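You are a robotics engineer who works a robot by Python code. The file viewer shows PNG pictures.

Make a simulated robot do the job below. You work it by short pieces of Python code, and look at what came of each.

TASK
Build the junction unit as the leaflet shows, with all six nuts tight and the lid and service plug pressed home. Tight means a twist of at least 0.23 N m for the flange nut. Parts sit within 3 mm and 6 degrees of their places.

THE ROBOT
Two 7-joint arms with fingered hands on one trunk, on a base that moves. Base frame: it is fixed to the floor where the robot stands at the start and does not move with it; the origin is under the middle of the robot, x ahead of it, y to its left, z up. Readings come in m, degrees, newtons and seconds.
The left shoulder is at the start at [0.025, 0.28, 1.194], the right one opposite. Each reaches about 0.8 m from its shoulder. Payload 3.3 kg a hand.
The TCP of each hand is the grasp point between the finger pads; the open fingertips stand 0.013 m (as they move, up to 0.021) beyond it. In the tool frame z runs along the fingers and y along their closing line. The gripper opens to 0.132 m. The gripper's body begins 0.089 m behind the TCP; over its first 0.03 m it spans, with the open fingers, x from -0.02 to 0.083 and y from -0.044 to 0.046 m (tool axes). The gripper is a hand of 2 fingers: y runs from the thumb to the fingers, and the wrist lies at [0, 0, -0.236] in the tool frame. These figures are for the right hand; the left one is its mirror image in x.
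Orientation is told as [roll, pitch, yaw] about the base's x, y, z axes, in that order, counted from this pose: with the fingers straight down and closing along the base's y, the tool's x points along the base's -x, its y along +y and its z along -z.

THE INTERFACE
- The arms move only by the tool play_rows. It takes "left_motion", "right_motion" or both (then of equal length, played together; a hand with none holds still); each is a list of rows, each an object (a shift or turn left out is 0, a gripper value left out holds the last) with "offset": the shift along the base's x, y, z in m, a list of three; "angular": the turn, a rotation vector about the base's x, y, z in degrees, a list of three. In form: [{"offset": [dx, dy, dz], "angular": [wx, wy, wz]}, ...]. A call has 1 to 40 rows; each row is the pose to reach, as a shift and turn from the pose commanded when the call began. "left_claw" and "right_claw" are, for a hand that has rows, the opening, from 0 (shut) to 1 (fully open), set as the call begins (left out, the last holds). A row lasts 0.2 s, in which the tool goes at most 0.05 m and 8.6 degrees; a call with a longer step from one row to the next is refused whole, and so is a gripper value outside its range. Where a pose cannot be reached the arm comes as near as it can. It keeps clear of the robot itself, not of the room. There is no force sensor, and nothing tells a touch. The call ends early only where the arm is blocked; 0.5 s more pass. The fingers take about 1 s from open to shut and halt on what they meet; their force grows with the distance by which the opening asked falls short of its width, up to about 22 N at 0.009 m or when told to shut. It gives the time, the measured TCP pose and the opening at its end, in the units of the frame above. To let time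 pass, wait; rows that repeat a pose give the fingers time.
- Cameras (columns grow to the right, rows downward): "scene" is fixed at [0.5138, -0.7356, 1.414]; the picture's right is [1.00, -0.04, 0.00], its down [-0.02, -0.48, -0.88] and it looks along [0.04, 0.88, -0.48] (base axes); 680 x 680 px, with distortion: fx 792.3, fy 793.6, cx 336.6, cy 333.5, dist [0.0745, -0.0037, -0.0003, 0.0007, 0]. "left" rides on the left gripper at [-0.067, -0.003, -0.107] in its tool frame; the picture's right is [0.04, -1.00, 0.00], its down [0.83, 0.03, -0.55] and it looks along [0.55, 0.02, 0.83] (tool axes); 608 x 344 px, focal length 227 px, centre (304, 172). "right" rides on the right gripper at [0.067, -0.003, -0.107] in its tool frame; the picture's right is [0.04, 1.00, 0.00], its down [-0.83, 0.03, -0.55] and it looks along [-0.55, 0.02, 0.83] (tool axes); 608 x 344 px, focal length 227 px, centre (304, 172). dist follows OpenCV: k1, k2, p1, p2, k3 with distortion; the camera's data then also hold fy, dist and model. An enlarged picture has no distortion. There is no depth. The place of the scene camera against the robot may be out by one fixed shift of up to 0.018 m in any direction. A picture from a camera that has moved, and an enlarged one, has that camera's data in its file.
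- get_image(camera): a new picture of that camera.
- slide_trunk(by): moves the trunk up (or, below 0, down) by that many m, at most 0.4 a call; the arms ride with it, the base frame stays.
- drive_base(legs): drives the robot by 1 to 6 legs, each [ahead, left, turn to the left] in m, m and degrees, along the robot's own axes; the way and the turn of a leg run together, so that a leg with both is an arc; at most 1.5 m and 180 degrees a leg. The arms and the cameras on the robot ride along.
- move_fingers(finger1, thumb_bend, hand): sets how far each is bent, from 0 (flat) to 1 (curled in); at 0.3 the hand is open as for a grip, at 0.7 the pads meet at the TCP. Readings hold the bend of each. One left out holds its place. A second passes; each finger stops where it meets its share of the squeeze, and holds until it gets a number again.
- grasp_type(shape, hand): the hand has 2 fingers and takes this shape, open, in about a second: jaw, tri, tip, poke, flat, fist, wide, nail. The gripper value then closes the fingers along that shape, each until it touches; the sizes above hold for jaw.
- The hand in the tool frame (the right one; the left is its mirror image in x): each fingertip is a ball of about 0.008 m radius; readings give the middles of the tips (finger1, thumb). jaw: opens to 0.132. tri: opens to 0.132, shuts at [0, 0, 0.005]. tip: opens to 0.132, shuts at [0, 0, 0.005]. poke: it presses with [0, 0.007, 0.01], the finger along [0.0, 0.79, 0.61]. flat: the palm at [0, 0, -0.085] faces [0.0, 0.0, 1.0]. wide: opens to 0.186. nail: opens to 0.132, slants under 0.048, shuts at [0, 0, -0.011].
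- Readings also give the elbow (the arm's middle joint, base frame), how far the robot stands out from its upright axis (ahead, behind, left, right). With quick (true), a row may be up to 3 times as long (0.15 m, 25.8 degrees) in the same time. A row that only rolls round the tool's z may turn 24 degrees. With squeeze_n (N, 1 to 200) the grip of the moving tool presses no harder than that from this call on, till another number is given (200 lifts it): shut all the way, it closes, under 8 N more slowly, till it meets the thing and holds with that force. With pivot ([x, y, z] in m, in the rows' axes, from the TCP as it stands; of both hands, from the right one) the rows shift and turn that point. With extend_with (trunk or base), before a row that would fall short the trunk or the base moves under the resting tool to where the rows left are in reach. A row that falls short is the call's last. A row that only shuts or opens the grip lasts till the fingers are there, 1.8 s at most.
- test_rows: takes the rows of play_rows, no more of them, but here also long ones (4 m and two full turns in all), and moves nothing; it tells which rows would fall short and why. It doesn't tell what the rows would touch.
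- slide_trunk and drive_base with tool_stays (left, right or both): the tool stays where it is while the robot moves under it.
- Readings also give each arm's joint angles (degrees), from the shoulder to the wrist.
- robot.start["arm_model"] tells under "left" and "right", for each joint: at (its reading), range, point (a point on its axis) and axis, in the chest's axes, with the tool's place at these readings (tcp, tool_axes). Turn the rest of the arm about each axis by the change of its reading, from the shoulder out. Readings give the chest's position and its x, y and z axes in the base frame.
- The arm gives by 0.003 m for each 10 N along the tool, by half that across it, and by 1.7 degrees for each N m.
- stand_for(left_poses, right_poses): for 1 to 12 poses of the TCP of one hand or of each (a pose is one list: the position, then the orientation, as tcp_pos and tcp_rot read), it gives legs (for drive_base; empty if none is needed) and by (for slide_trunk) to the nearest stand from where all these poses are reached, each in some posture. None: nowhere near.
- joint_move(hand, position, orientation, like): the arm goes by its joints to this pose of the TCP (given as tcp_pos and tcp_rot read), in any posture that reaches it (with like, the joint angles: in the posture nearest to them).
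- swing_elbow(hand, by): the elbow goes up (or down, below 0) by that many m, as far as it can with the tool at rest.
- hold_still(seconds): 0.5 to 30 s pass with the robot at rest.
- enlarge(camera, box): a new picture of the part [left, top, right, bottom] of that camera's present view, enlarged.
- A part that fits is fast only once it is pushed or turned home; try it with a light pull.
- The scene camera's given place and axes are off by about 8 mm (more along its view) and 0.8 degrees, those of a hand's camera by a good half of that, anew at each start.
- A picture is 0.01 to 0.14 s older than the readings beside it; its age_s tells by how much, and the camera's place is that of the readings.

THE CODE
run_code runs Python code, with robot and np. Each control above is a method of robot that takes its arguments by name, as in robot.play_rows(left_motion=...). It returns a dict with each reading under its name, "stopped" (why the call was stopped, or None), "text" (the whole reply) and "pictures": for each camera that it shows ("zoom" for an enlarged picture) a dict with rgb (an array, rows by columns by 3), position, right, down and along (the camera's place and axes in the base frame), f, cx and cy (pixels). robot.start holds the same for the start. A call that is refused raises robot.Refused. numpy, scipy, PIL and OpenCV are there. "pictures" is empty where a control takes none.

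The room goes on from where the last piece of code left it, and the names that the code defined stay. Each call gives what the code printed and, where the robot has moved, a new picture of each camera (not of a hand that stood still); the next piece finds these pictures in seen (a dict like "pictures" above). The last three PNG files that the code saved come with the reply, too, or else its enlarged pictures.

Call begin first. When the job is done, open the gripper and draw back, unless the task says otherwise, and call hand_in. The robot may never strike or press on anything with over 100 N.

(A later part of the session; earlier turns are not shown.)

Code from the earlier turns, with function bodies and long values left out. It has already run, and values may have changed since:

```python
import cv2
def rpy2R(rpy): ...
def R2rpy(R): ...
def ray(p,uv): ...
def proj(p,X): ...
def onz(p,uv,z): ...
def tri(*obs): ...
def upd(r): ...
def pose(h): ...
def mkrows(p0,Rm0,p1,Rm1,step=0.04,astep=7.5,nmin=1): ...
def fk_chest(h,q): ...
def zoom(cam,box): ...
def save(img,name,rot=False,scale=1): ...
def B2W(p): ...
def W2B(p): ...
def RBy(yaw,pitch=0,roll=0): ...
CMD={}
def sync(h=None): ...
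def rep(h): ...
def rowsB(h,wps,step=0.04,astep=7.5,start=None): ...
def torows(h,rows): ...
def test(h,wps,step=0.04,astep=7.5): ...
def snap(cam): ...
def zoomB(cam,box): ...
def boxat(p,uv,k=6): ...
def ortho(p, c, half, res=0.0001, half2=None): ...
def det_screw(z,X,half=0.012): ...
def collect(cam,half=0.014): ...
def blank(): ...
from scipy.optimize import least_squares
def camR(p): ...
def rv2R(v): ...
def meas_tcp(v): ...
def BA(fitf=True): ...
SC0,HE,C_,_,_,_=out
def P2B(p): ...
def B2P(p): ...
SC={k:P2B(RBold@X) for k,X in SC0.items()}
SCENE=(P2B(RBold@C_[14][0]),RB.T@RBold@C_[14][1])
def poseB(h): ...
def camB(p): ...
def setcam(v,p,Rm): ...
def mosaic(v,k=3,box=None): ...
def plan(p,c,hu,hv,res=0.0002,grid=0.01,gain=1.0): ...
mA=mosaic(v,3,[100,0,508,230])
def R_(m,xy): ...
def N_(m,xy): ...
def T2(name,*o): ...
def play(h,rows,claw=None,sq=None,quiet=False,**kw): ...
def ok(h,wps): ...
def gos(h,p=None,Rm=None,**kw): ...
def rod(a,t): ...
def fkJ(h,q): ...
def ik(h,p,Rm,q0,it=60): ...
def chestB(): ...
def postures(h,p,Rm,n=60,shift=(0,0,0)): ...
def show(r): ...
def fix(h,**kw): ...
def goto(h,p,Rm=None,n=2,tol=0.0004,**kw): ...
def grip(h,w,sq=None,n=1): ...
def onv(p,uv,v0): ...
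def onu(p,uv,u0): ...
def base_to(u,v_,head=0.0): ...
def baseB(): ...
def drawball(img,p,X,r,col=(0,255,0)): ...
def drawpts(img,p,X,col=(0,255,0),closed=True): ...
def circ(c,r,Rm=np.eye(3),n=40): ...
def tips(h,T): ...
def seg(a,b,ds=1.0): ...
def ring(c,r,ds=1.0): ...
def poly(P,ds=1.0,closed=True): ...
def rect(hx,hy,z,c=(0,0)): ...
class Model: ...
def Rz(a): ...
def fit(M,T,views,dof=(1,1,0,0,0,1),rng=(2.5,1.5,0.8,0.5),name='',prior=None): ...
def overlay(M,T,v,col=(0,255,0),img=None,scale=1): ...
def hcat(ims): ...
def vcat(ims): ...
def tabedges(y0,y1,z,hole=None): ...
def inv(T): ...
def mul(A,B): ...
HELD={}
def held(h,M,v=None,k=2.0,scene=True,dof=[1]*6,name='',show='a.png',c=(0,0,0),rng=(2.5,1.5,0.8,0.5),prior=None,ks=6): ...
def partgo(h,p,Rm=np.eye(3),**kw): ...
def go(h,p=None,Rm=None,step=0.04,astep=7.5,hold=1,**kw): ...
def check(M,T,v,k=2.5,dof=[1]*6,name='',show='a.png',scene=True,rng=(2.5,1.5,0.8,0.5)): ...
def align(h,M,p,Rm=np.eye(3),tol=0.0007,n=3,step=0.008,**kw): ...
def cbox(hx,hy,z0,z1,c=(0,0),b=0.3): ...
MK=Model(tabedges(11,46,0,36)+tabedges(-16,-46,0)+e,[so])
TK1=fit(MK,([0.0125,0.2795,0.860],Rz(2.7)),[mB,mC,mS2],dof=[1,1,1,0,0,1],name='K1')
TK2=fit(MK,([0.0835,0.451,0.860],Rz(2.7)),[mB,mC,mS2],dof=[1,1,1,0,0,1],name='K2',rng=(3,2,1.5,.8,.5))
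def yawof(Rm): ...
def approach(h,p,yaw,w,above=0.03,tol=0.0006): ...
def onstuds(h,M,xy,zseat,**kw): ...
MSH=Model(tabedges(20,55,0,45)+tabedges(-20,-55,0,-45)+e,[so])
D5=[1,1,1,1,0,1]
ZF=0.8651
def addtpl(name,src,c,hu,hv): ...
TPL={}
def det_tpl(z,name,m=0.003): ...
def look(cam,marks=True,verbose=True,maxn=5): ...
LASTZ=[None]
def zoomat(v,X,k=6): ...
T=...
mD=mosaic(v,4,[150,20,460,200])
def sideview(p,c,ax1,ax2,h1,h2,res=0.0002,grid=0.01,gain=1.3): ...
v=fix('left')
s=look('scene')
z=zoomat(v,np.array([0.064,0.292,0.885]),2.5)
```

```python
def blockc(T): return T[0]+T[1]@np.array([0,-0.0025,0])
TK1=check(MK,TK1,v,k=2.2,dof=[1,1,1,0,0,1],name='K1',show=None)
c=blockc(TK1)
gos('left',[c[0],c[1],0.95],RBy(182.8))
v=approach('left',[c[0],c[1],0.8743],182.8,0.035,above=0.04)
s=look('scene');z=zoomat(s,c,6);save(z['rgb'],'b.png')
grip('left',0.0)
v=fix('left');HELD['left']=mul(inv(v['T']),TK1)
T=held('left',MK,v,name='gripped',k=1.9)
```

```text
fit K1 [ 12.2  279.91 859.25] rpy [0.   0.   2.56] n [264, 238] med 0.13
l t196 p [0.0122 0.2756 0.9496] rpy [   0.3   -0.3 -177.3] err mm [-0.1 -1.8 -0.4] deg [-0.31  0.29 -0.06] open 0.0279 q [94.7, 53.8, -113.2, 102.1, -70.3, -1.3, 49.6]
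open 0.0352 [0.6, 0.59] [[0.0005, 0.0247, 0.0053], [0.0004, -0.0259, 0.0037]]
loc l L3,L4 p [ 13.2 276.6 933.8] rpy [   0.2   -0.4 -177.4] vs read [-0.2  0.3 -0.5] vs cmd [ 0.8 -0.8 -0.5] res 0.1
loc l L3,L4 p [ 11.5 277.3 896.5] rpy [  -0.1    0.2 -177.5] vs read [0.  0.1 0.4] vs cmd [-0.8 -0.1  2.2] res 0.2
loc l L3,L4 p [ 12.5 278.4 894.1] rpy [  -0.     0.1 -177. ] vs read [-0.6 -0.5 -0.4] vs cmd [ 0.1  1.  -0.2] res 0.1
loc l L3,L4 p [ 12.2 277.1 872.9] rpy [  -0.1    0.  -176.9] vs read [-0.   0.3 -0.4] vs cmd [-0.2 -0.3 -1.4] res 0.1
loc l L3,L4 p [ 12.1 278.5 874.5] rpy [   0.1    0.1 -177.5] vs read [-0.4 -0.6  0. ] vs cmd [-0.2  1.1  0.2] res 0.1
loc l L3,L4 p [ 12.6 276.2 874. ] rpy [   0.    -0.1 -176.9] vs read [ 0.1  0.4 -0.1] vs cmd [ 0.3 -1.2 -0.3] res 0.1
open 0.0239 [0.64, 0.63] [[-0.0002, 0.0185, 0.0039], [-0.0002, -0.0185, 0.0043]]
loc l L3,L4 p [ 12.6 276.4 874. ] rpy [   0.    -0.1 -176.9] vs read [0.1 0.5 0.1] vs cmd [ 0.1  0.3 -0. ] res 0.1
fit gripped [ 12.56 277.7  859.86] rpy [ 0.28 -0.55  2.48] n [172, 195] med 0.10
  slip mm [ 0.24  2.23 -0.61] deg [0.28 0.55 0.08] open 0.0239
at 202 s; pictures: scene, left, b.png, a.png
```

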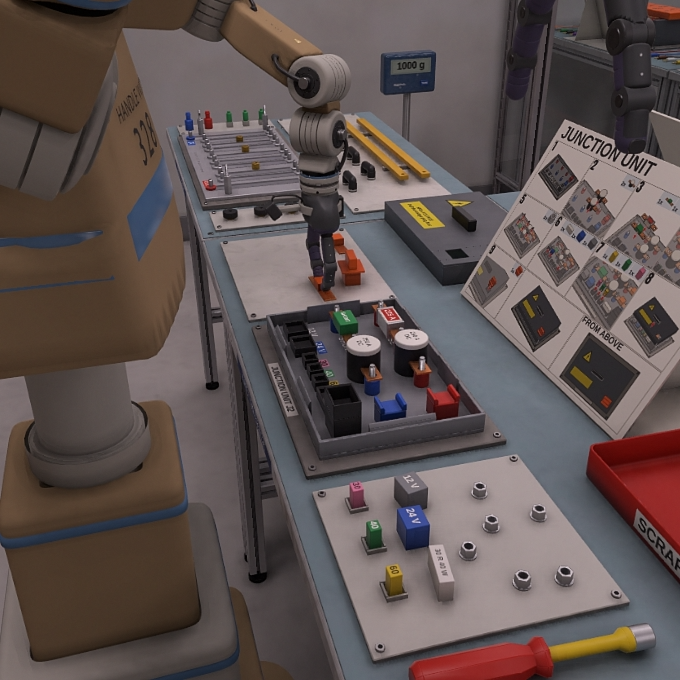

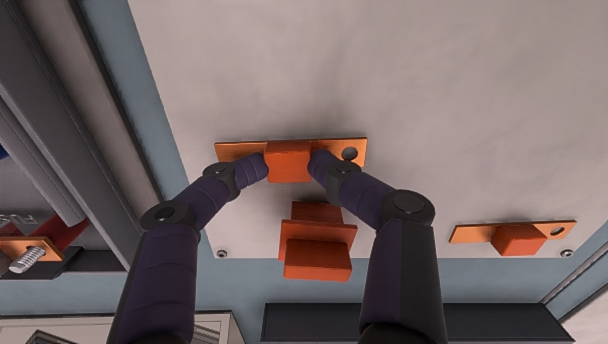

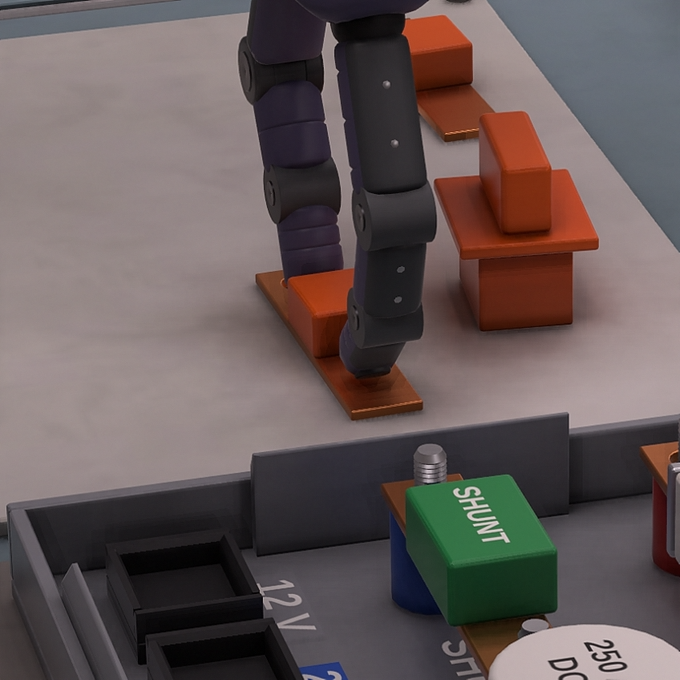

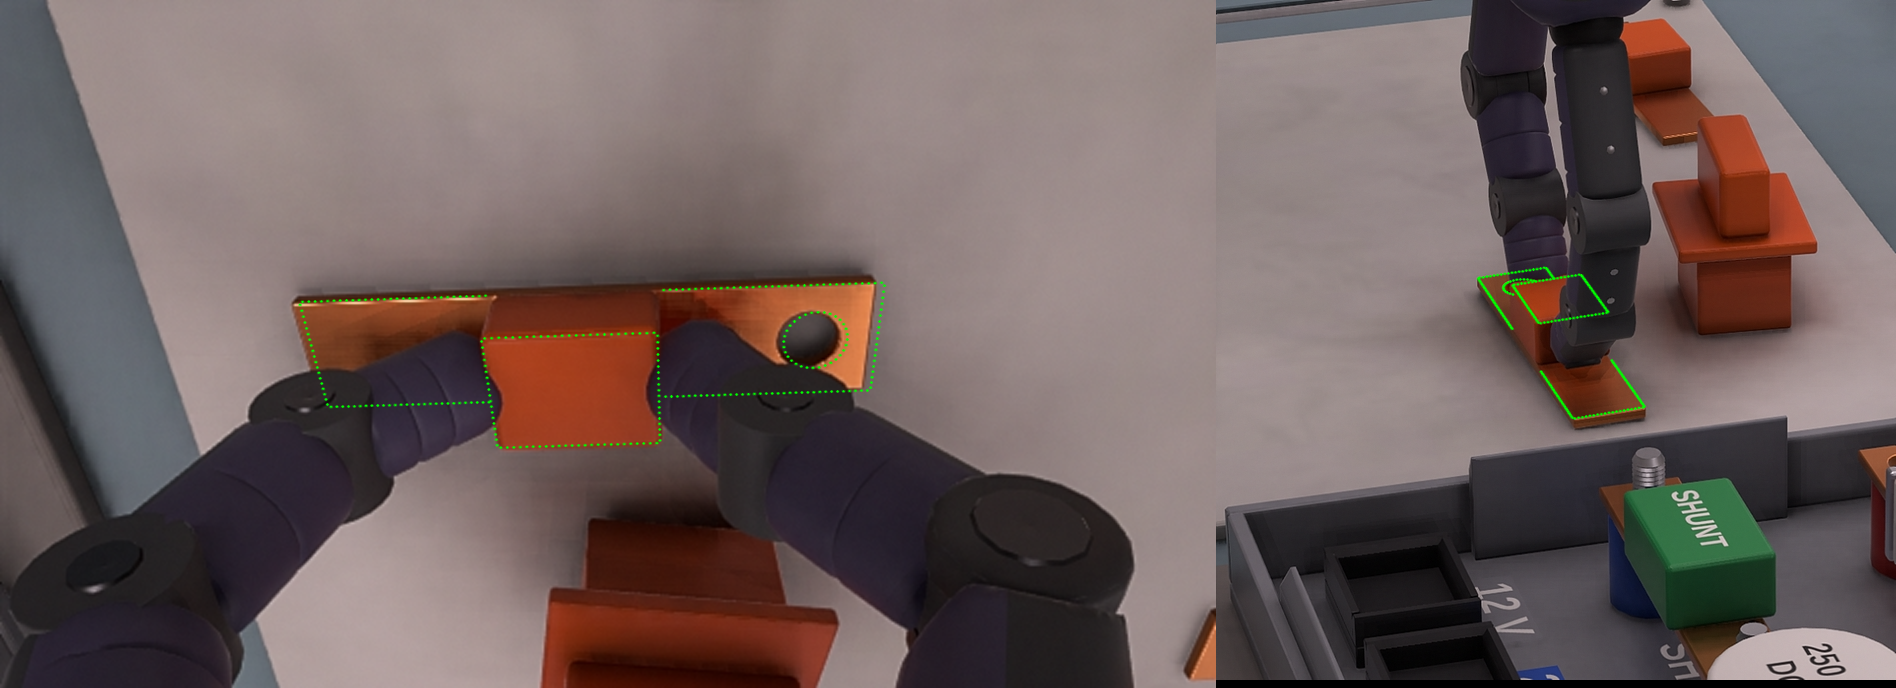

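```python
e,so=cbox(10,13,0,14,(0,-1.0));MK=Model(tabedges(12.5,46,0,36)+tabedges(-14.5,-46,0)+e,[so])
def blockc(T): return T[0]+T[1]@np.array([0,-0.001,0])
T=held('left',MK,v,name='gripped',k=1.9,show=None)
go('left',CMD['left'][0]+[0,0,0.09],step=0.012)
T=held('left',MK,name='lifted',k=1.9)
partgo('left',[-0.004,0.1,0.95],step=0.03)
partgo('left',[-0.004,-0.086,0.945],step=0.03)
T=held('left',MK,name='over',k=1.9)
T,good=align('left',MK,[-0.004,-0.086,0.922],n=1,k=1.9)
```

```text
fit gripped [ 12.43 276.34 860.11] rpy [ 0.65 -0.27  2.74] n [219, 194] med 0.09
  slip mm [-0.21  1.35 -0.25] deg [ 0.37 -0.28 -0.26] open 0.0239
l t204 p [0.0112 0.2758 0.9644] rpy [   0.     0.  -177.1] err mm [-1.4 -0.6  0.4] deg [ 0.05 -0.07 -0.13] open 0.0233 q [95.0, 54.6, -110.7, 103.5, -72.9, -1.4, 50.6]
loc l L3,t24,L4 p [ 11.9 276.2 964.4] rpy [   0.1   -0.  -176.9] vs read [0.7 0.3 0.1] vs cmd [-0.7 -0.3  0.4] res 0.5
fit lifted [ 11.08 276.24 950.13] rpy [0.6  1.05 3.88] n [203, 182] med 0.11
  slip mm [-0.63 -0.21  0.39] deg [-0.01 -1.36 -1.16] open 0.0233
loc l t30R,t60,t40,L3,R4 p [ -3.  -87.1 959. ] rpy [  0.7   0.9 179. ] vs read [0.  0.1 0.3] vs cmd [ 0.5 -1.1 -0.3] res 0.3
fit over [ -2.7  -87.02 944.93] rpy [-0.05 -1.68 -1.26] n [213, 196] med 0.08
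  slip mm [ 0.88 -0.1  -0.17] deg [-0.05  1.8   1.14] open 0.0231
loc l t30R,t60,t40,L3,R4 p [ -3.2 -86.2 936.3] rpy [   0.7   -0.7 -179.7] vs read [-0.1  0.6  0.2] vs cmd [ 0.7 -0.1  0.2] res 0.3
fit align [ -3.31 -86.15 922.01] rpy [-0.08  0.19 -0.17] n [213, 199] med 0.10
  slip mm [ 0.01 -0.    0.17] deg [-0.03 -0.32  0.14] open 0.0231
at 210 s; pictures: scene, left, a.png
```

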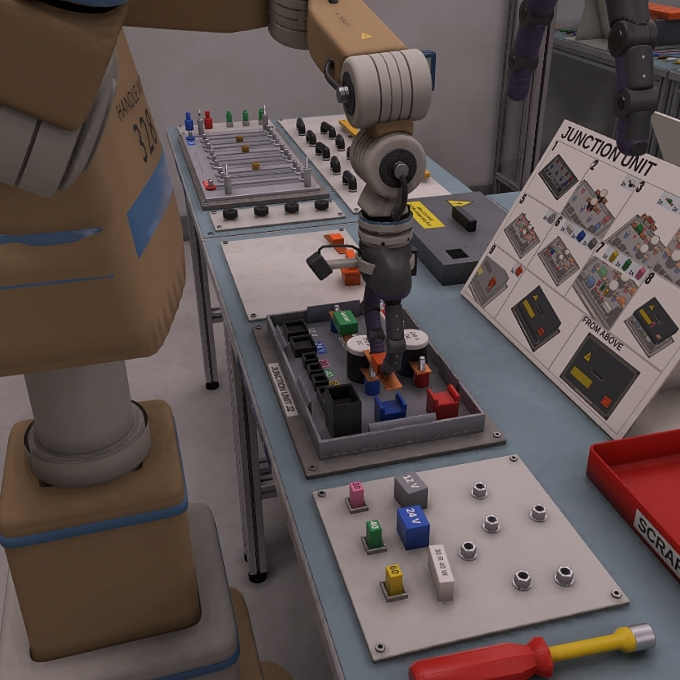

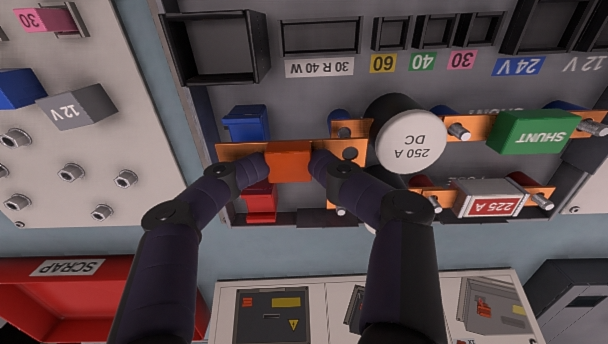

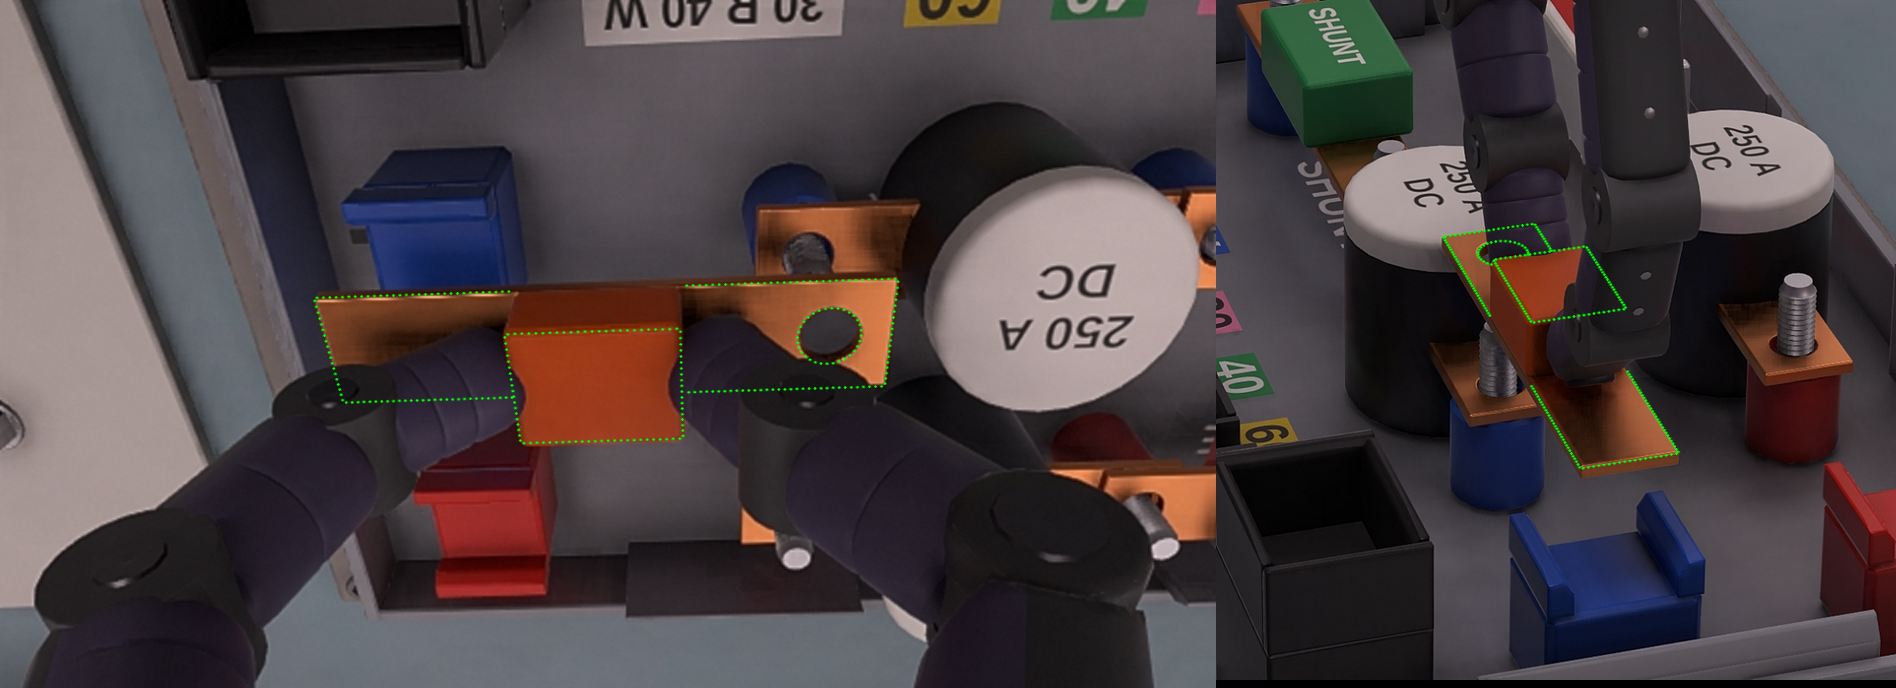

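```python
def descend(h,M,xy,zs,zseat,Rm=np.eye(3),tol=0.0009,**kw):
    # zs[0]: just above first contact
    T,good=align(h,M,[*xy,zs[0]],Rm,step=0.005,tol=tol,n=4,**kw)
    if not good: print('NOT ALIGNED');return T,False
    for z_ in zs[1:]:
        partgo(h,[*xy,z_],Rm,step=0.003);T=held(h,M,name='z%.0f'%(z_*1000),**kw)
        if T[0][2]>z_+0.003: print('HIGH');return T,False
    return T,abs(T[0][2]-zseat)<0.001
T,good=descend('left',MK,[-0.004,-0.086],[0.910,0.903,0.897,0.8922],0.8926,k=1.9);print(good)
```

```text
loc l t30R,t60,t40,L3,R4 p [ -5.2 -84.4 923.6] rpy [   0.6   -0.7 -179.8] vs read [ 1.3 -0.5  0.1] vs cmd [-1.3  1.7 -0.7] res 0.4
fit align [ -5.38 -84.36 909.33] rpy [-0.03  0.16 -0.19] n [213, 199] med 0.09
  slip mm [-0.02 -0.   -0.05] deg [ 0.02  0.03 -0.01] open 0.0231
loc l t30R,t60,t40,L3 p [ -3.4 -86.9 924.6] rpy [   0.1   -0.6 -179.2] vs read [ 0.5  0.3 -0.3] vs cmd [ 0.5 -0.8  0.4] res 0.2
fit align [ -3.37 -86.72 910.23] rpy [0.53 0.01 0.36] n [214, 196] med 0.08
  slip mm [0.12 0.04 0.17] deg [ 0.05  0.09 -0.03] open 0.0231
loc l t30R,t60,t40,L3,R4 p [ -3.7 -86.2 923.9] rpy [   0.7   -0.3 -179.8] vs read [-0.1  0.3 -1.5] vs cmd [ 0.3 -0.2 -0.5] res 0.4
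fit align [ -3.63 -86.18 909.6 ] rpy [-0.05 -0.34 -0.21] n [214, 197] med 0.09
  slip mm [-0.03 -0.03 -0.12] deg [-0.05  0.01  0.03] open 0.0231
loc l t30R,t60,t40,L3 p [ -4.4 -85.2 917.5] rpy [   0.8   -0.9 -179.4] vs read [ 0.6 -0.1 -0.4] vs cmd [-0.5  0.9  0.3] res 0.7
fit z903 [ -4.58 -85.13 903.42] rpy [-0.18  0.14  0.26] n [213, 200] med 0.10
  slip mm [-0.04 -0.04 -0.17] deg [-0.02  0.14 -0.06] open 0.0231
loc l t30R,t60,t40,L3 p [ -3.3 -86.6 910.3] rpy [   0.7   -0.9 -179.4] vs read [ 0.2 -0.1 -0.1] vs cmd [ 0.5 -0.5 -0.8] res 0.3
fit z897 [ -3.49 -86.5  896.13] rpy [-0.17  0.34  0.19] n [213, 196] med 0.11
  slip mm [-0.   -0.02  0.1 ] deg [-0.02 -0.21  0.01] open 0.0228
loc l t30R,t60,t40 p [ -3.2 -86.  906.7] rpy [   0.3   -0.3 -179.9] vs read [ 0.7  0.2 -0.1] vs cmd [0.7 0.1 0.3] res 0.6
fit z892 [ -3.27 -85.79 892.43] rpy [ 0.18 -0.36 -0.39] n [213, 186] med 0.07
  slip mm [-0.03 -0.03  0.02] deg [-0.08  0.13  0.05] open 0.0228
True
at 214 s; pictures: scene, left, a.png
```

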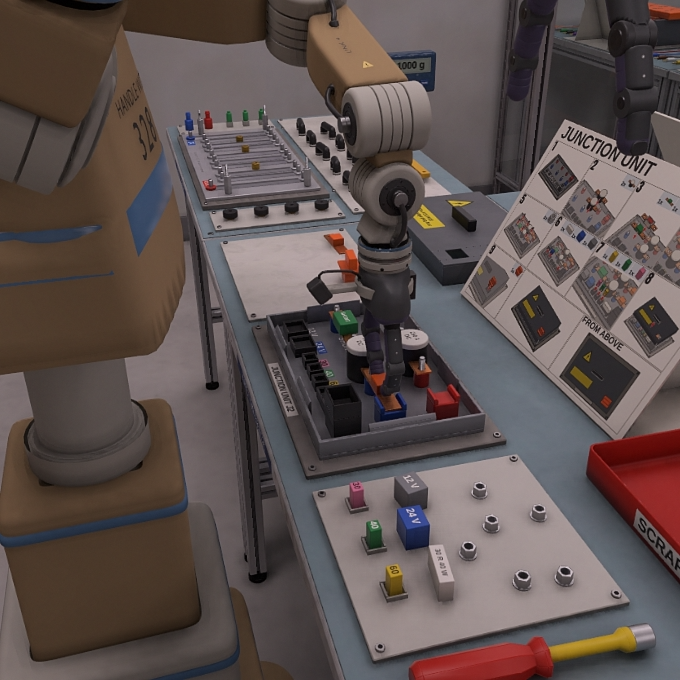

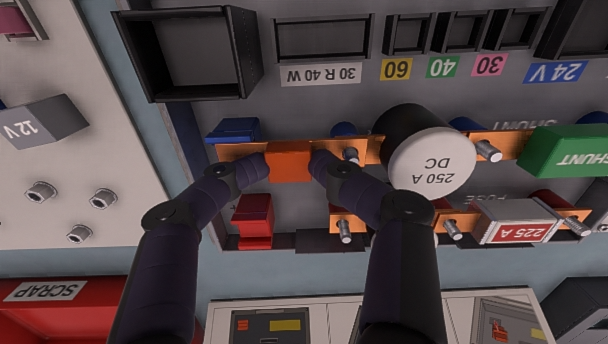

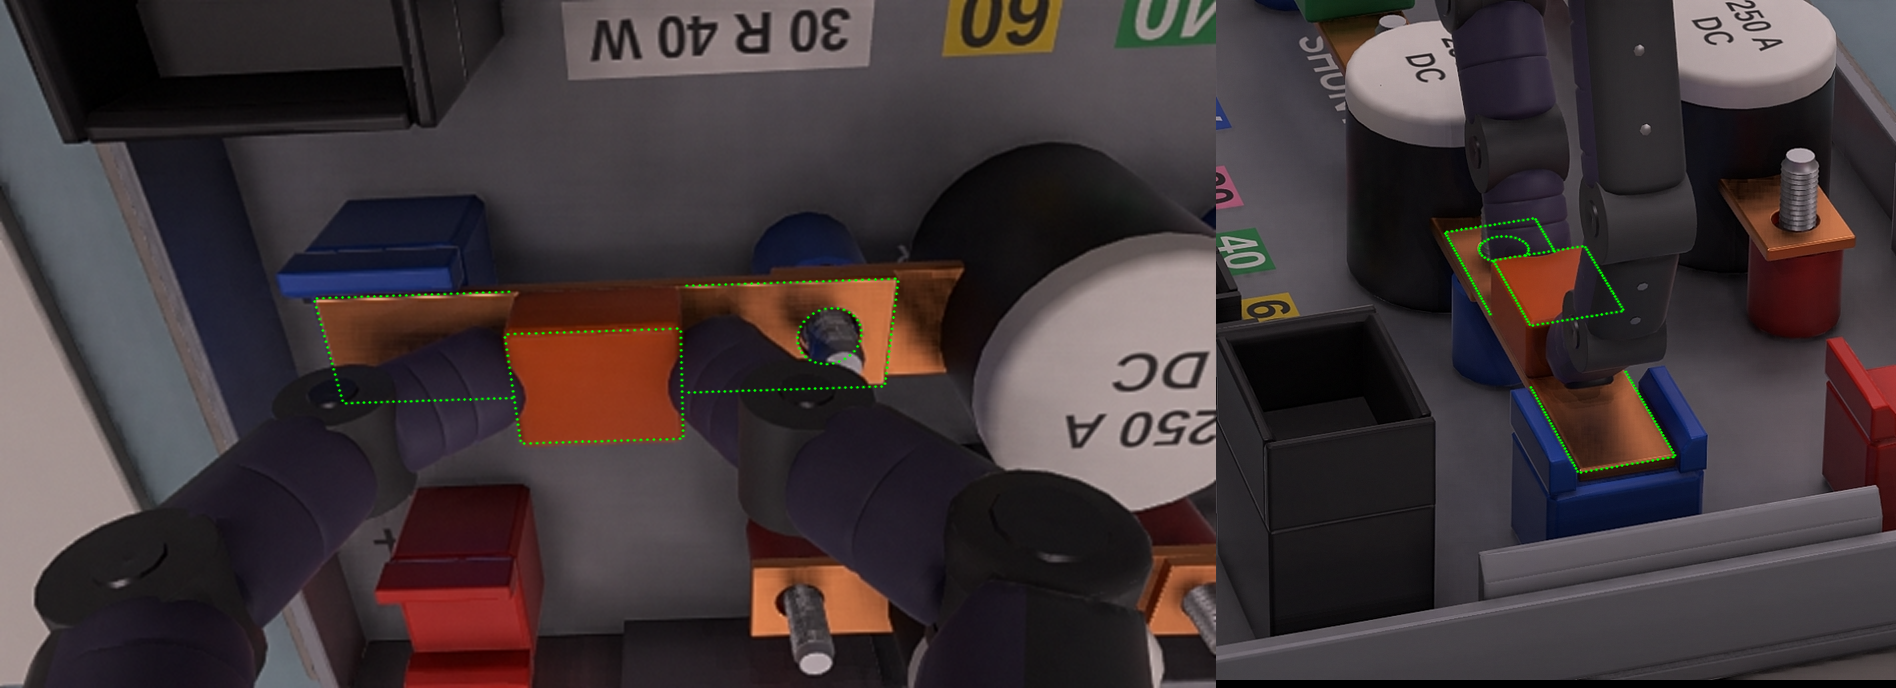

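```python
grip('left',0.031)
go('left',CMD['left'][0]+[0,0,0.06],step=0.012)
v=fix('left');TK1f=check(MK,T,v,name='K1 final',show='b.png',k=2.2)
gos('left',[0.03,0.2,0.98],RBy(130))
gos('left',[0.0835,0.45,0.95],RBy(93.7))
v=fix('left');TK2=check(MK,TK2,v,k=2.2,dof=[1,1,1,0,0,1],name='K2',show=None);c=blockc(TK2)
v=approach('left',[c[0],c[1],0.8725],90+yawof(TK2[1]),0.031,above=0.04,tol=0.0008)
grip('left',0.0)
v=fix('left');HELD['left']=mul(inv(v['T']),TK2)
T=held('left',MK,v,name='gripped',k=1.8,dof=D5)
```

```text
open 0.0313 [0.61, 0.6] [[0.0005, 0.0223, 0.0052], [-0.0007, -0.0229, 0.0042]]
l t217 p [-0.0038 -0.0849  0.9683] rpy [   0.3   -0.2 -180. ] err mm [-0.6  1.2  1.6] deg [ 0.02 -0.1  -0.01] open 0.0312 q [93.3, -8.1, -107.6, 83.6, -72.0, 5.1, 91.5]
loc l t30R,t60,t40,L3,R4 p [ -3.9 -83.7 968.1] rpy [   0.3   -0.2 -180. ] vs read [0.2 0.5 0.1] vs cmd [-0.7  2.3  1.4] res 0.3
fit K1 final [ -3.46 -85.52 892.23] rpy [ 0.03 -0.06 -0.22] n [281, 258] med 0.08
l t220 p [0.032  0.1934 0.979 ] rpy [  0.3  -0.1 130.1] err mm [ 2.  -6.6 -1. ] deg [-0.12  0.29  0.14] open 0.0312 q [106.1, 37.0, -125.3, 104.6, -62.2, 6.1, 14.5]
l t222 p [0.0814 0.4433 0.9501] rpy [ 0.3  0.2 93.7] err mm [-2.1 -6.7  0.1] deg [-0.22  0.29  0.04] open 0.0312 q [92.2, 44.9, -126.5, 44.7, -64.8, 25.3, -81.8]
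loc l L4,L2,L3,U4 p [ 82.1 443.9 949.6] rpy [ 0.3  0.1 93.8] vs read [-0.2 -0.1  0. ] vs cmd [-1.4 -6.1 -0.4] res 0.9
fit K2 [ 83.79 451.89 859.1 ] rpy [0.   0.   3.61] n [282, 218] med 0.08
loc l L4,L3,U4 p [ 83.1 450.2 932. ] rpy [-0.  -0.1 93.7] vs read [-0.3  0.6 -0. ] vs cmd [-0.8 -0.7 -0.5] res 0.5
loc l L4,L3,U4 p [ 85.1 453.  890.3] rpy [ 0.   0.  93.3] vs read [0.2 0.8 0.5] vs cmd [ 1.3  2.1 -2.2] res 0.6
loc l L4,L3,U4 p [ 84.4 451.1 894. ] rpy [ 0.1 -0.  93.8] vs read [ 0.8  0.  -0.3] vs cmd [0.5 0.2 1.5] res 0.4
loc l L4,L3 p [ 85.7 452.4 872.8] rpy [ 0.1  0.  93.8] vs read [0.2 0.5 0. ] vs cmd [1.8 1.5 0.3] res 0.3
loc l L4,L3 p [ 83.6 452.4 873.1] rpy [-0.3  0.2 93.3] vs read [ 0.2  0.4 -0.2] vs cmd [-0.3  1.5  0.6] res 0.1
loc l L4,L3 p [ 83.1 449.8 871.7] rpy [-0.   0.  93.6] vs read [-0.2  0.8 -0.3] vs cmd [-0.7 -1.1 -0.8] res 0.1
open 0.0157 [0.65, 0.66] [[-0.0004, 0.0172, 0.0049], [0.0003, -0.015, 0.0041]]
loc l L4,L3 p [ 83.2 449.7 871.6] rpy [-0.   0.  93.6] vs read [-0.2  0.8 -0.2] vs cmd [ 0.1 -0.2 -0.1] res 0.1
fit gripped [ 81.5  451.86 859.69] rpy [ 0.06 -0.    3.1 ] n [276, 177] med 0.08
  slip mm [-0.11  2.29 -0.59] deg [ 0.   -0.06  0.5 ] open 0.0157
at 229 s; pictures: scene, left, b.png, a.png
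```

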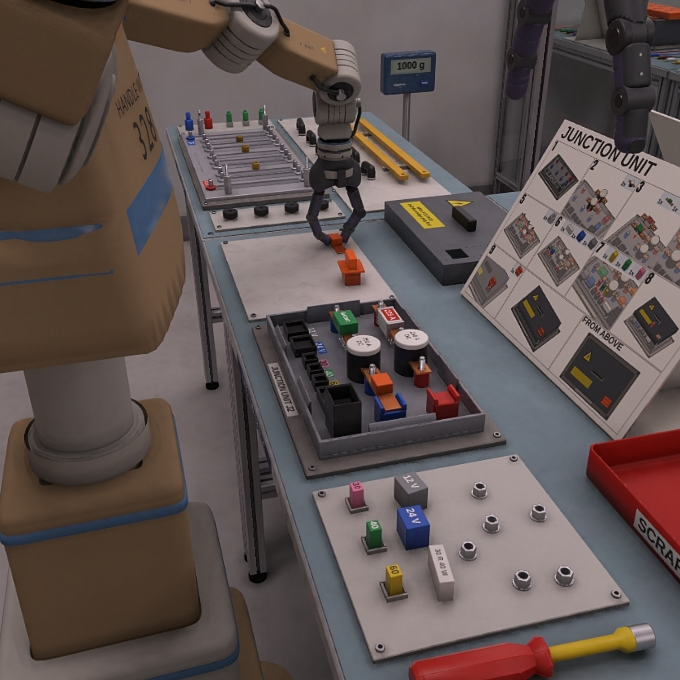

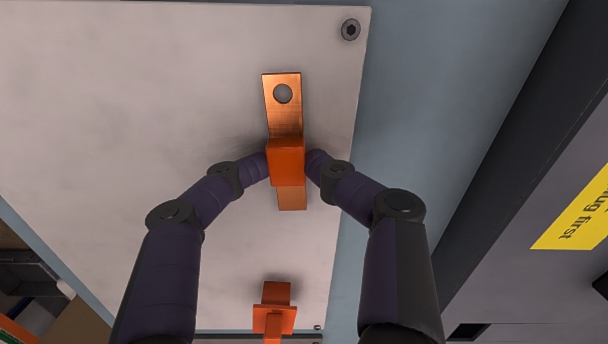

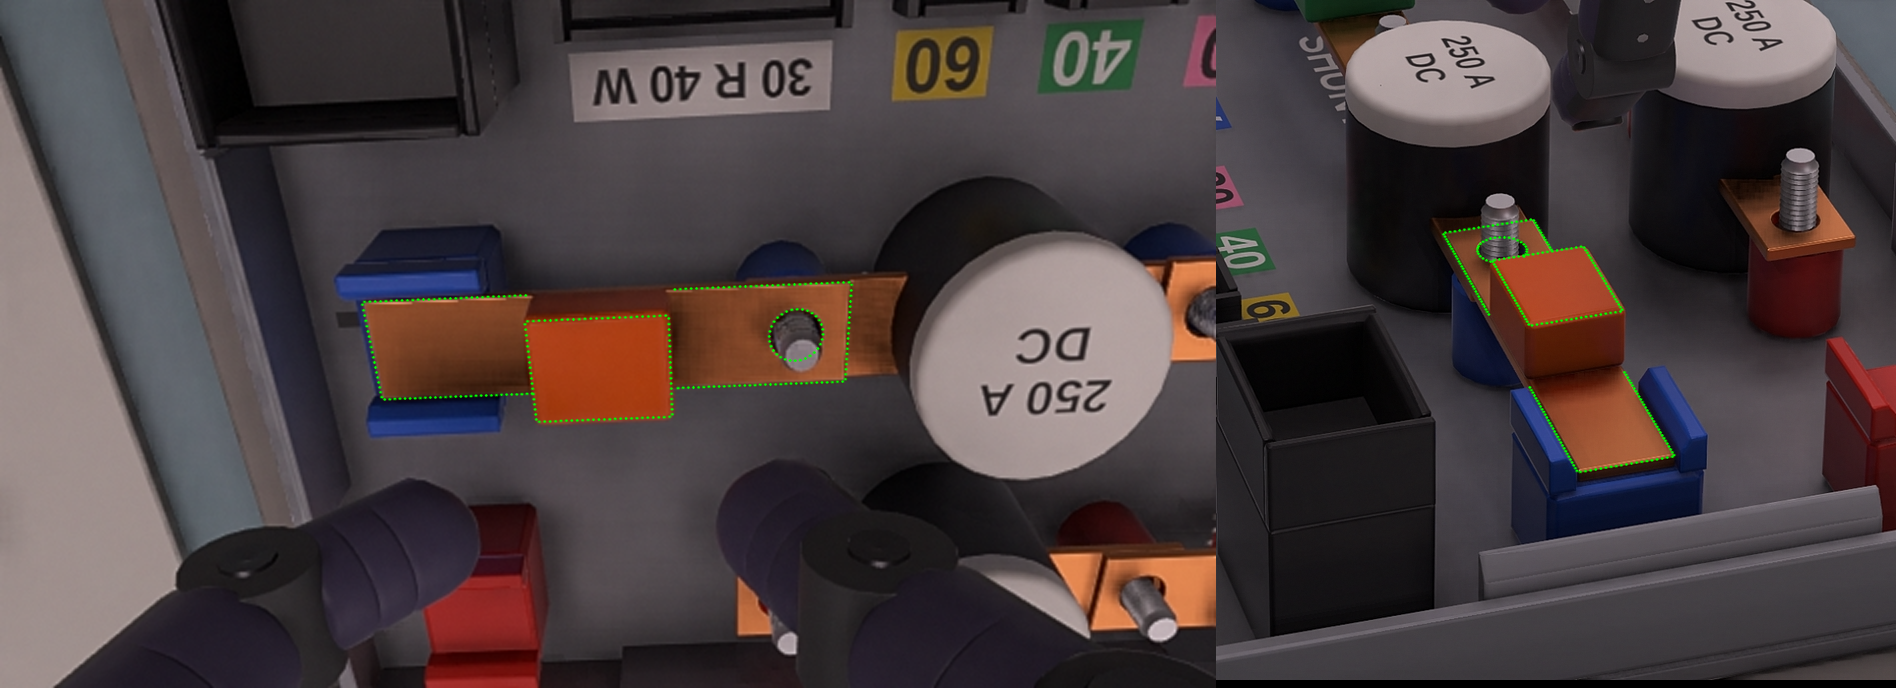

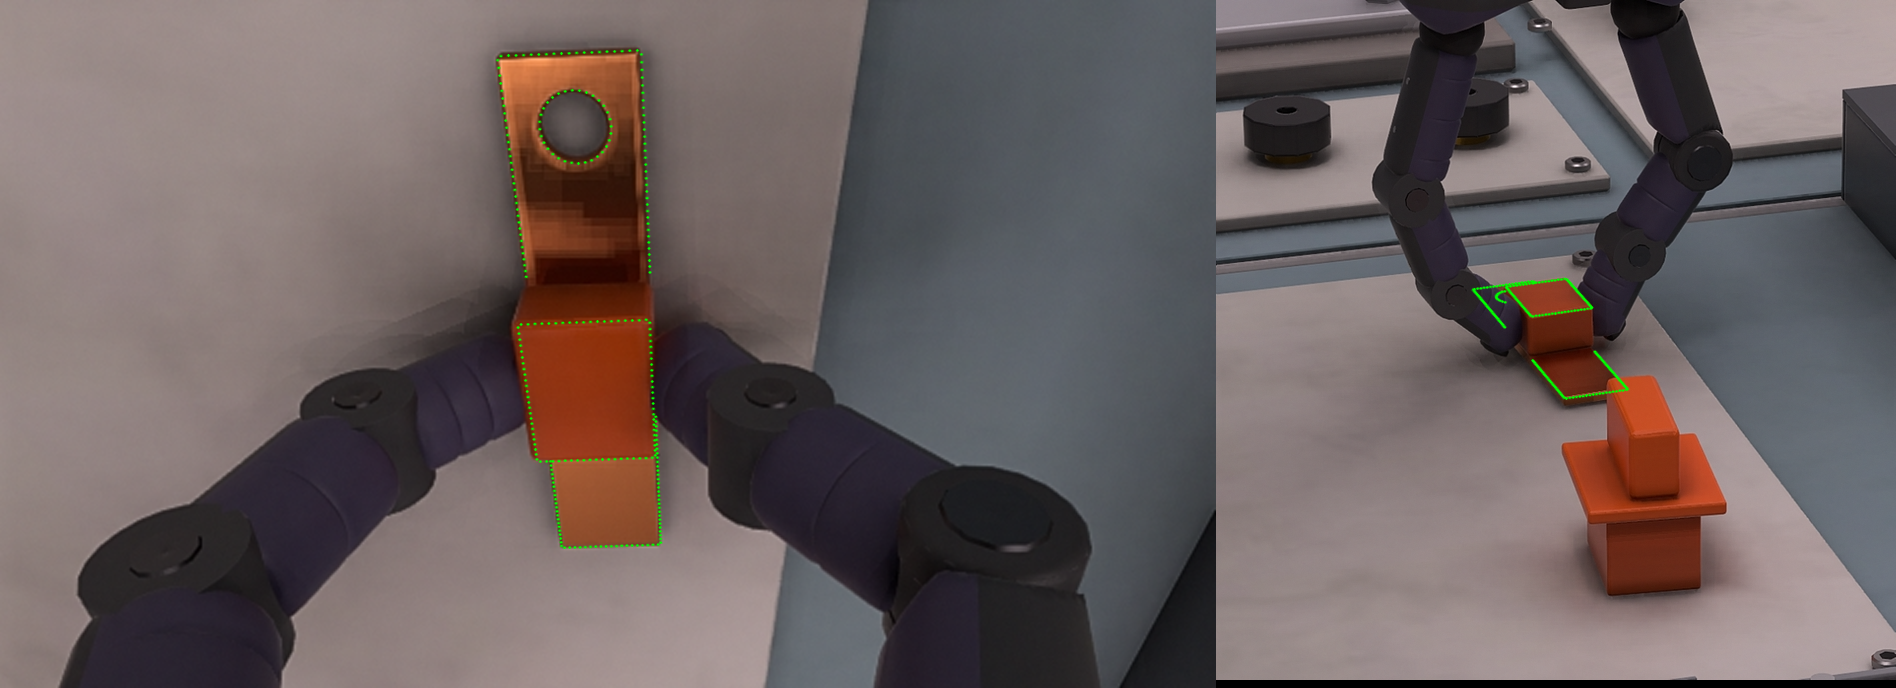

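```python
go('left',CMD['left'][0]+[0,0,0.1],step=0.015)
partgo('left',[0.04,0.2,0.96],step=0.03)
base_to(-0.345,-0.17);fix('left')
partgo('left',[0.062,-0.086,0.945],step=0.03)
T=held('left',MK,name='over',k=1.8,dof=D5)
T,good=align('left',MK,[0.062,-0.086,0.922],n=1,k=1.8,dof=D5)
T,good=descend('left',MK,[0.062,-0.086],[0.910,0.903,0.897,0.8922],0.8924,k=1.8,dof=D5);print(good)
```

```text
l t231 p [0.0827 0.4483 0.9722] rpy [-0.   0.1 93.6] err mm [-0.5 -1.4  0.6] deg [-0.05  0.01  0.03] open 0.0161 q [95.3, 46.1, -125.2, 45.2, -68.7, 24.2, -84.3]
base [-0.3431 -0.161   0.84  ] None
loc l L3,U4,t12,L1,U2 p [ 44.3 139.2 973.1] rpy [-0.   0.  90.7] vs read [ 0.4 -0.6 -0.4] vs cmd [ 0.5 -0.2 -0.3] res 1.1
loc l t30R,R3,R4,R1 p [ 64.6 -87.1 958.2] rpy [ 0.  -0.  90.8] vs read [ 0.4 -0.2 -0.9] vs cmd [1.  1.2 1.3] res 0.6
fit over [ 62.95 -84.87 946.34] rpy [-0.27  0.03  0.44] n [272, 221] med 0.14
  slip mm [ 0.08  0.03 -0.03] deg [-0.01  0.42 -0.17] open 0.0161
loc l t30R,R3,R4,R1 p [ 63.  -89.1 931.8] rpy [ 0.1 -0.1 90.3] vs read [ 0.2 -0.1  0.1] vs cmd [-0.6 -0.9 -2.1] res 0.5
fit align [ 61.33 -86.87 919.9 ] rpy [-0.1   0.12 -0.11] n [271, 232] med 0.13
  slip mm [-0.02  0.03 -0.01] deg [ 0.   -0.12  0.04] open 0.0161
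loc l t30R,R3,R4,R1 p [ 62.8 -86.9 922.4] rpy [ 0.1 -0.1 90.3] vs read [ 0.3  0.4 -0.4] vs cmd [-0.9  1.3  0.5] res 2.2
fit align [ 61.17 -84.93 910.63] rpy [-0.18  0.12 -0.11] n [271, 231] med 0.13
  slip mm [ 0.26 -0.05 -0.14] deg [-0.    0.12  0.04] open 0.016
loc l t30R,R3,R4,R1 p [ 62.9 -88.9 921.9] rpy [-0.5 -0.5 90.3] vs read [-0.6 -1.1 -0.2] vs cmd [-0.7 -0.8  0.2] res 1.9
fit align [ 61.36 -86.73 909.89] rpy [ 0.31 -0.44 -0.09] n [271, 234] med 0.15
  slip mm [-0.07  0.03  0.27] deg [ 0.   -0.09 -0.04] open 0.0151
loc l t30R,R3,R4 p [ 64.9 -88.1 921.2] rpy [ 0.3 -0.2 90.2] vs read [0.2 0.2 0.5] vs cmd [ 1.3 -0.1 -0.8] res 0.8
fit align [ 63.18 -85.92 909.1 ] rpy [-0.    0.28 -0.12] n [274, 231] med 0.13
  slip mm [-0.14  0.02  0.06] deg [-0.   -0.   -0.02] open 0.0151
loc l t30R,R3,R4,R1 p [ 63.9 -88.1 923.6] rpy [-0.  -0.2 90.6] vs read [ 0.5 -1.   0.5] vs cmd [0.3 0.1 1.6] res 2.0
fit align [ 62.36 -85.88 911.57] rpy [ 0.03 -0.01  0.24] n [275, 230] med 0.11
  slip mm [-0.05 -0.06 -0.02] deg [ 0.   -0.02 -0.01] open 0.0151
loc l t30R,R3,R4 p [ 63.3 -87.3 914.3] rpy [ 0.1 -0.2 90.5] vs read [ 0.2 -0.3  0.2] vs cmd [-0.3  0.9 -0.8] res 0.3
fit z903 [ 61.59 -85.15 902.13] rpy [0.04 0.11 0.17] n [277, 227] med 0.12
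  slip mm [0.07 0.08 0.12] deg [ 0.   -0.   -0.01] open 0.0151
loc l t30R,R3,R4 p [ 63.5 -87.9 910.1] rpy [ 0.1 -0.3 90. ] vs read [-0.4 -0.2  0.4] vs cmd [-0.2  0.2  0.9] res 0.4
fit z897 [ 61.81 -85.68 897.89] rpy [ 0.11  0.11 -0.3 ] n [276, 231] med 0.12
  slip mm [-0.04 -0.01 -0.02] deg [ 0.   -0.    0.01] open 0.0151
loc l t30R,R3,R4 p [ 63.7 -89.  904. ] rpy [-0.2 -0.  90.5] vs read [-0.2  0.6 -0.8] vs cmd [ 0.1 -0.8 -0.4] res 0.5
fit z892 [ 61.96 -86.65 892.35] rpy [ 0.18 -0.15  0.01] n [272, 227] med 0.12
  slip mm [-0.16  0.17 -0.57] deg [ 0.   -0.36  0.15] open 0.0155
True
at 244 s; pictures: scene, right, left, a.png
```

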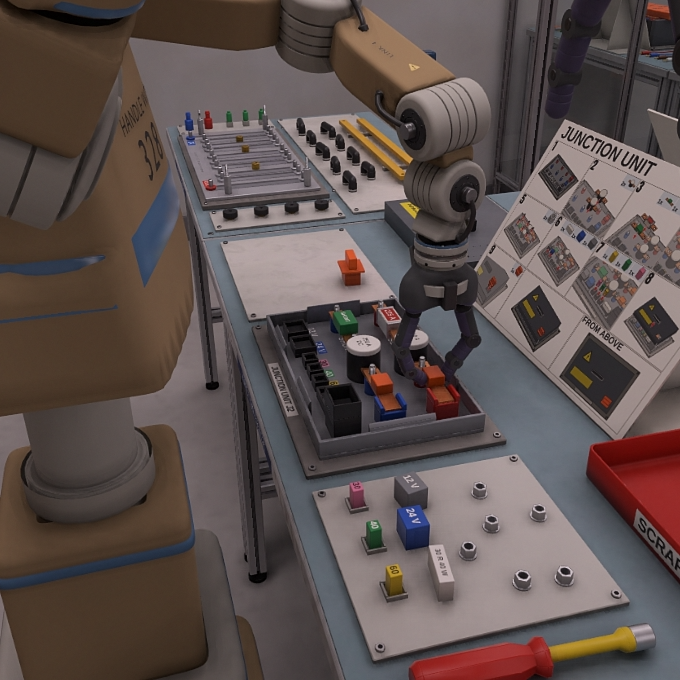

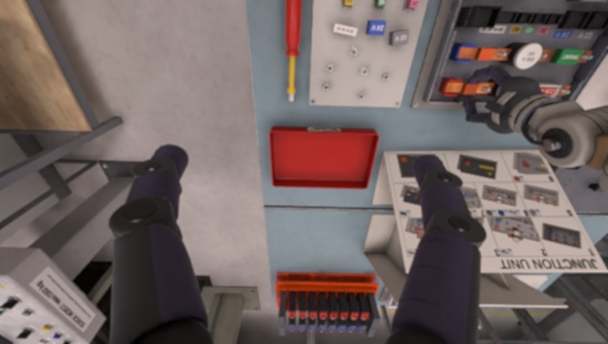

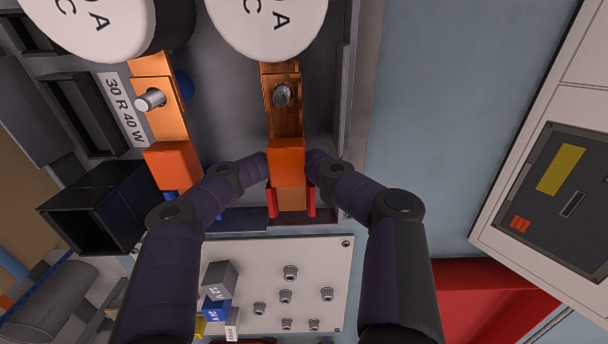

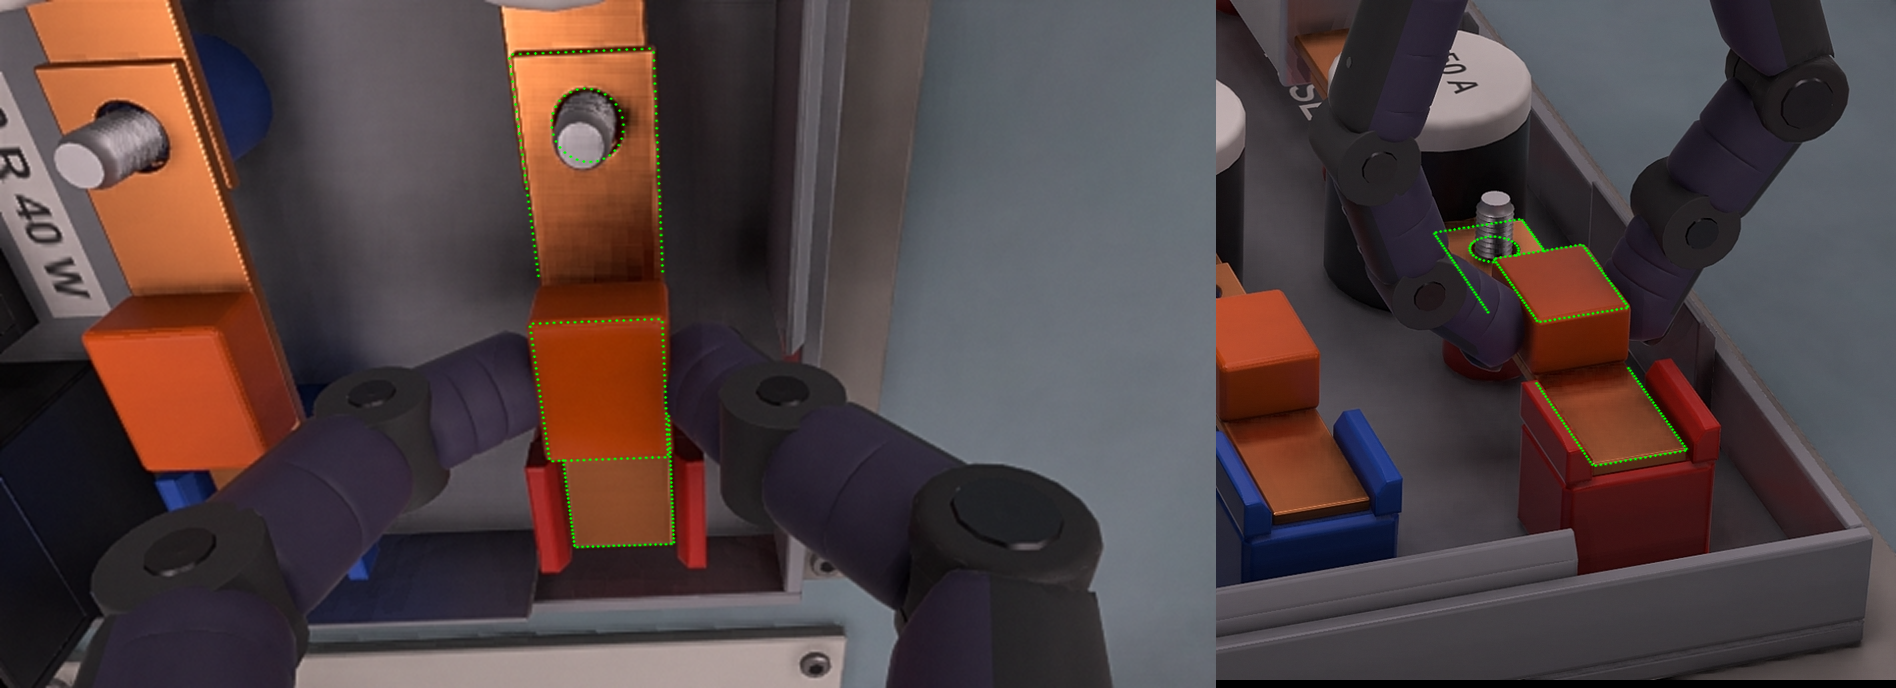

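```python
grip('left',0.027)
go('left',CMD['left'][0]+[0,0,0.06],step=0.012)
v=fix('left');TK2f=check(MK,T,v,name='K2 final',show=None,k=2.2)
gos('left',[0.0,-0.17,0.99],RBy(90))
v=fix('left');mE=mosaic(v,5,[170,120,400,300]);save(mE['rgb'],'a.png')
s=look('scene');mS3=mosaic(s,4,[310,440,680,680]);save(mS3['rgb'],'b.png')
```

```text
open 0.0265 [0.62, 0.62] [[-0.0004, 0.0216, 0.0054], [-0.0004, -0.0217, 0.0051]]
l t247 p [ 0.0631 -0.0885  0.963 ] rpy [-0.2  0.2 90.5] err mm [-0.6  0.5 -1. ] deg [-0.22 -0.04  0.03] open 0.027 q [93.0, -1.9, -110.6, 73.3, -70.5, 8.2, -13.9]
loc l t30R,R3,R4,R1 p [ 63.9 -88.6 963.6] rpy [-0.2  0.2 90.6] vs read [0.3 0.3 0.4] vs cmd [ 0.2  0.4 -0.4] res 0.6
fit K2 final [ 62.12 -86.45 892.51] rpy [0.43 2.13 0.04] n [273, 250] med 0.11
l t248 p [ 0.0013 -0.171   0.9918] rpy [-0.2  0.1 90.1] err mm [ 1.3 -1.   1.8] deg [-0.1  -0.2   0.14] open 0.0273 q [98.2, -14.2, -108.5, 78.4, -71.3, 11.2, 2.8]
loc l U3,U1,R3,R2,R4 p [   0.7 -170.6  990.6] rpy [-0.1  0.1 90.1] vs read [-1.  -0.3 -0.7] vs cmd [ 0.7 -0.6  0.6] res 0.3
at 248 s; pictures: scene, left, a.png, b.png
```

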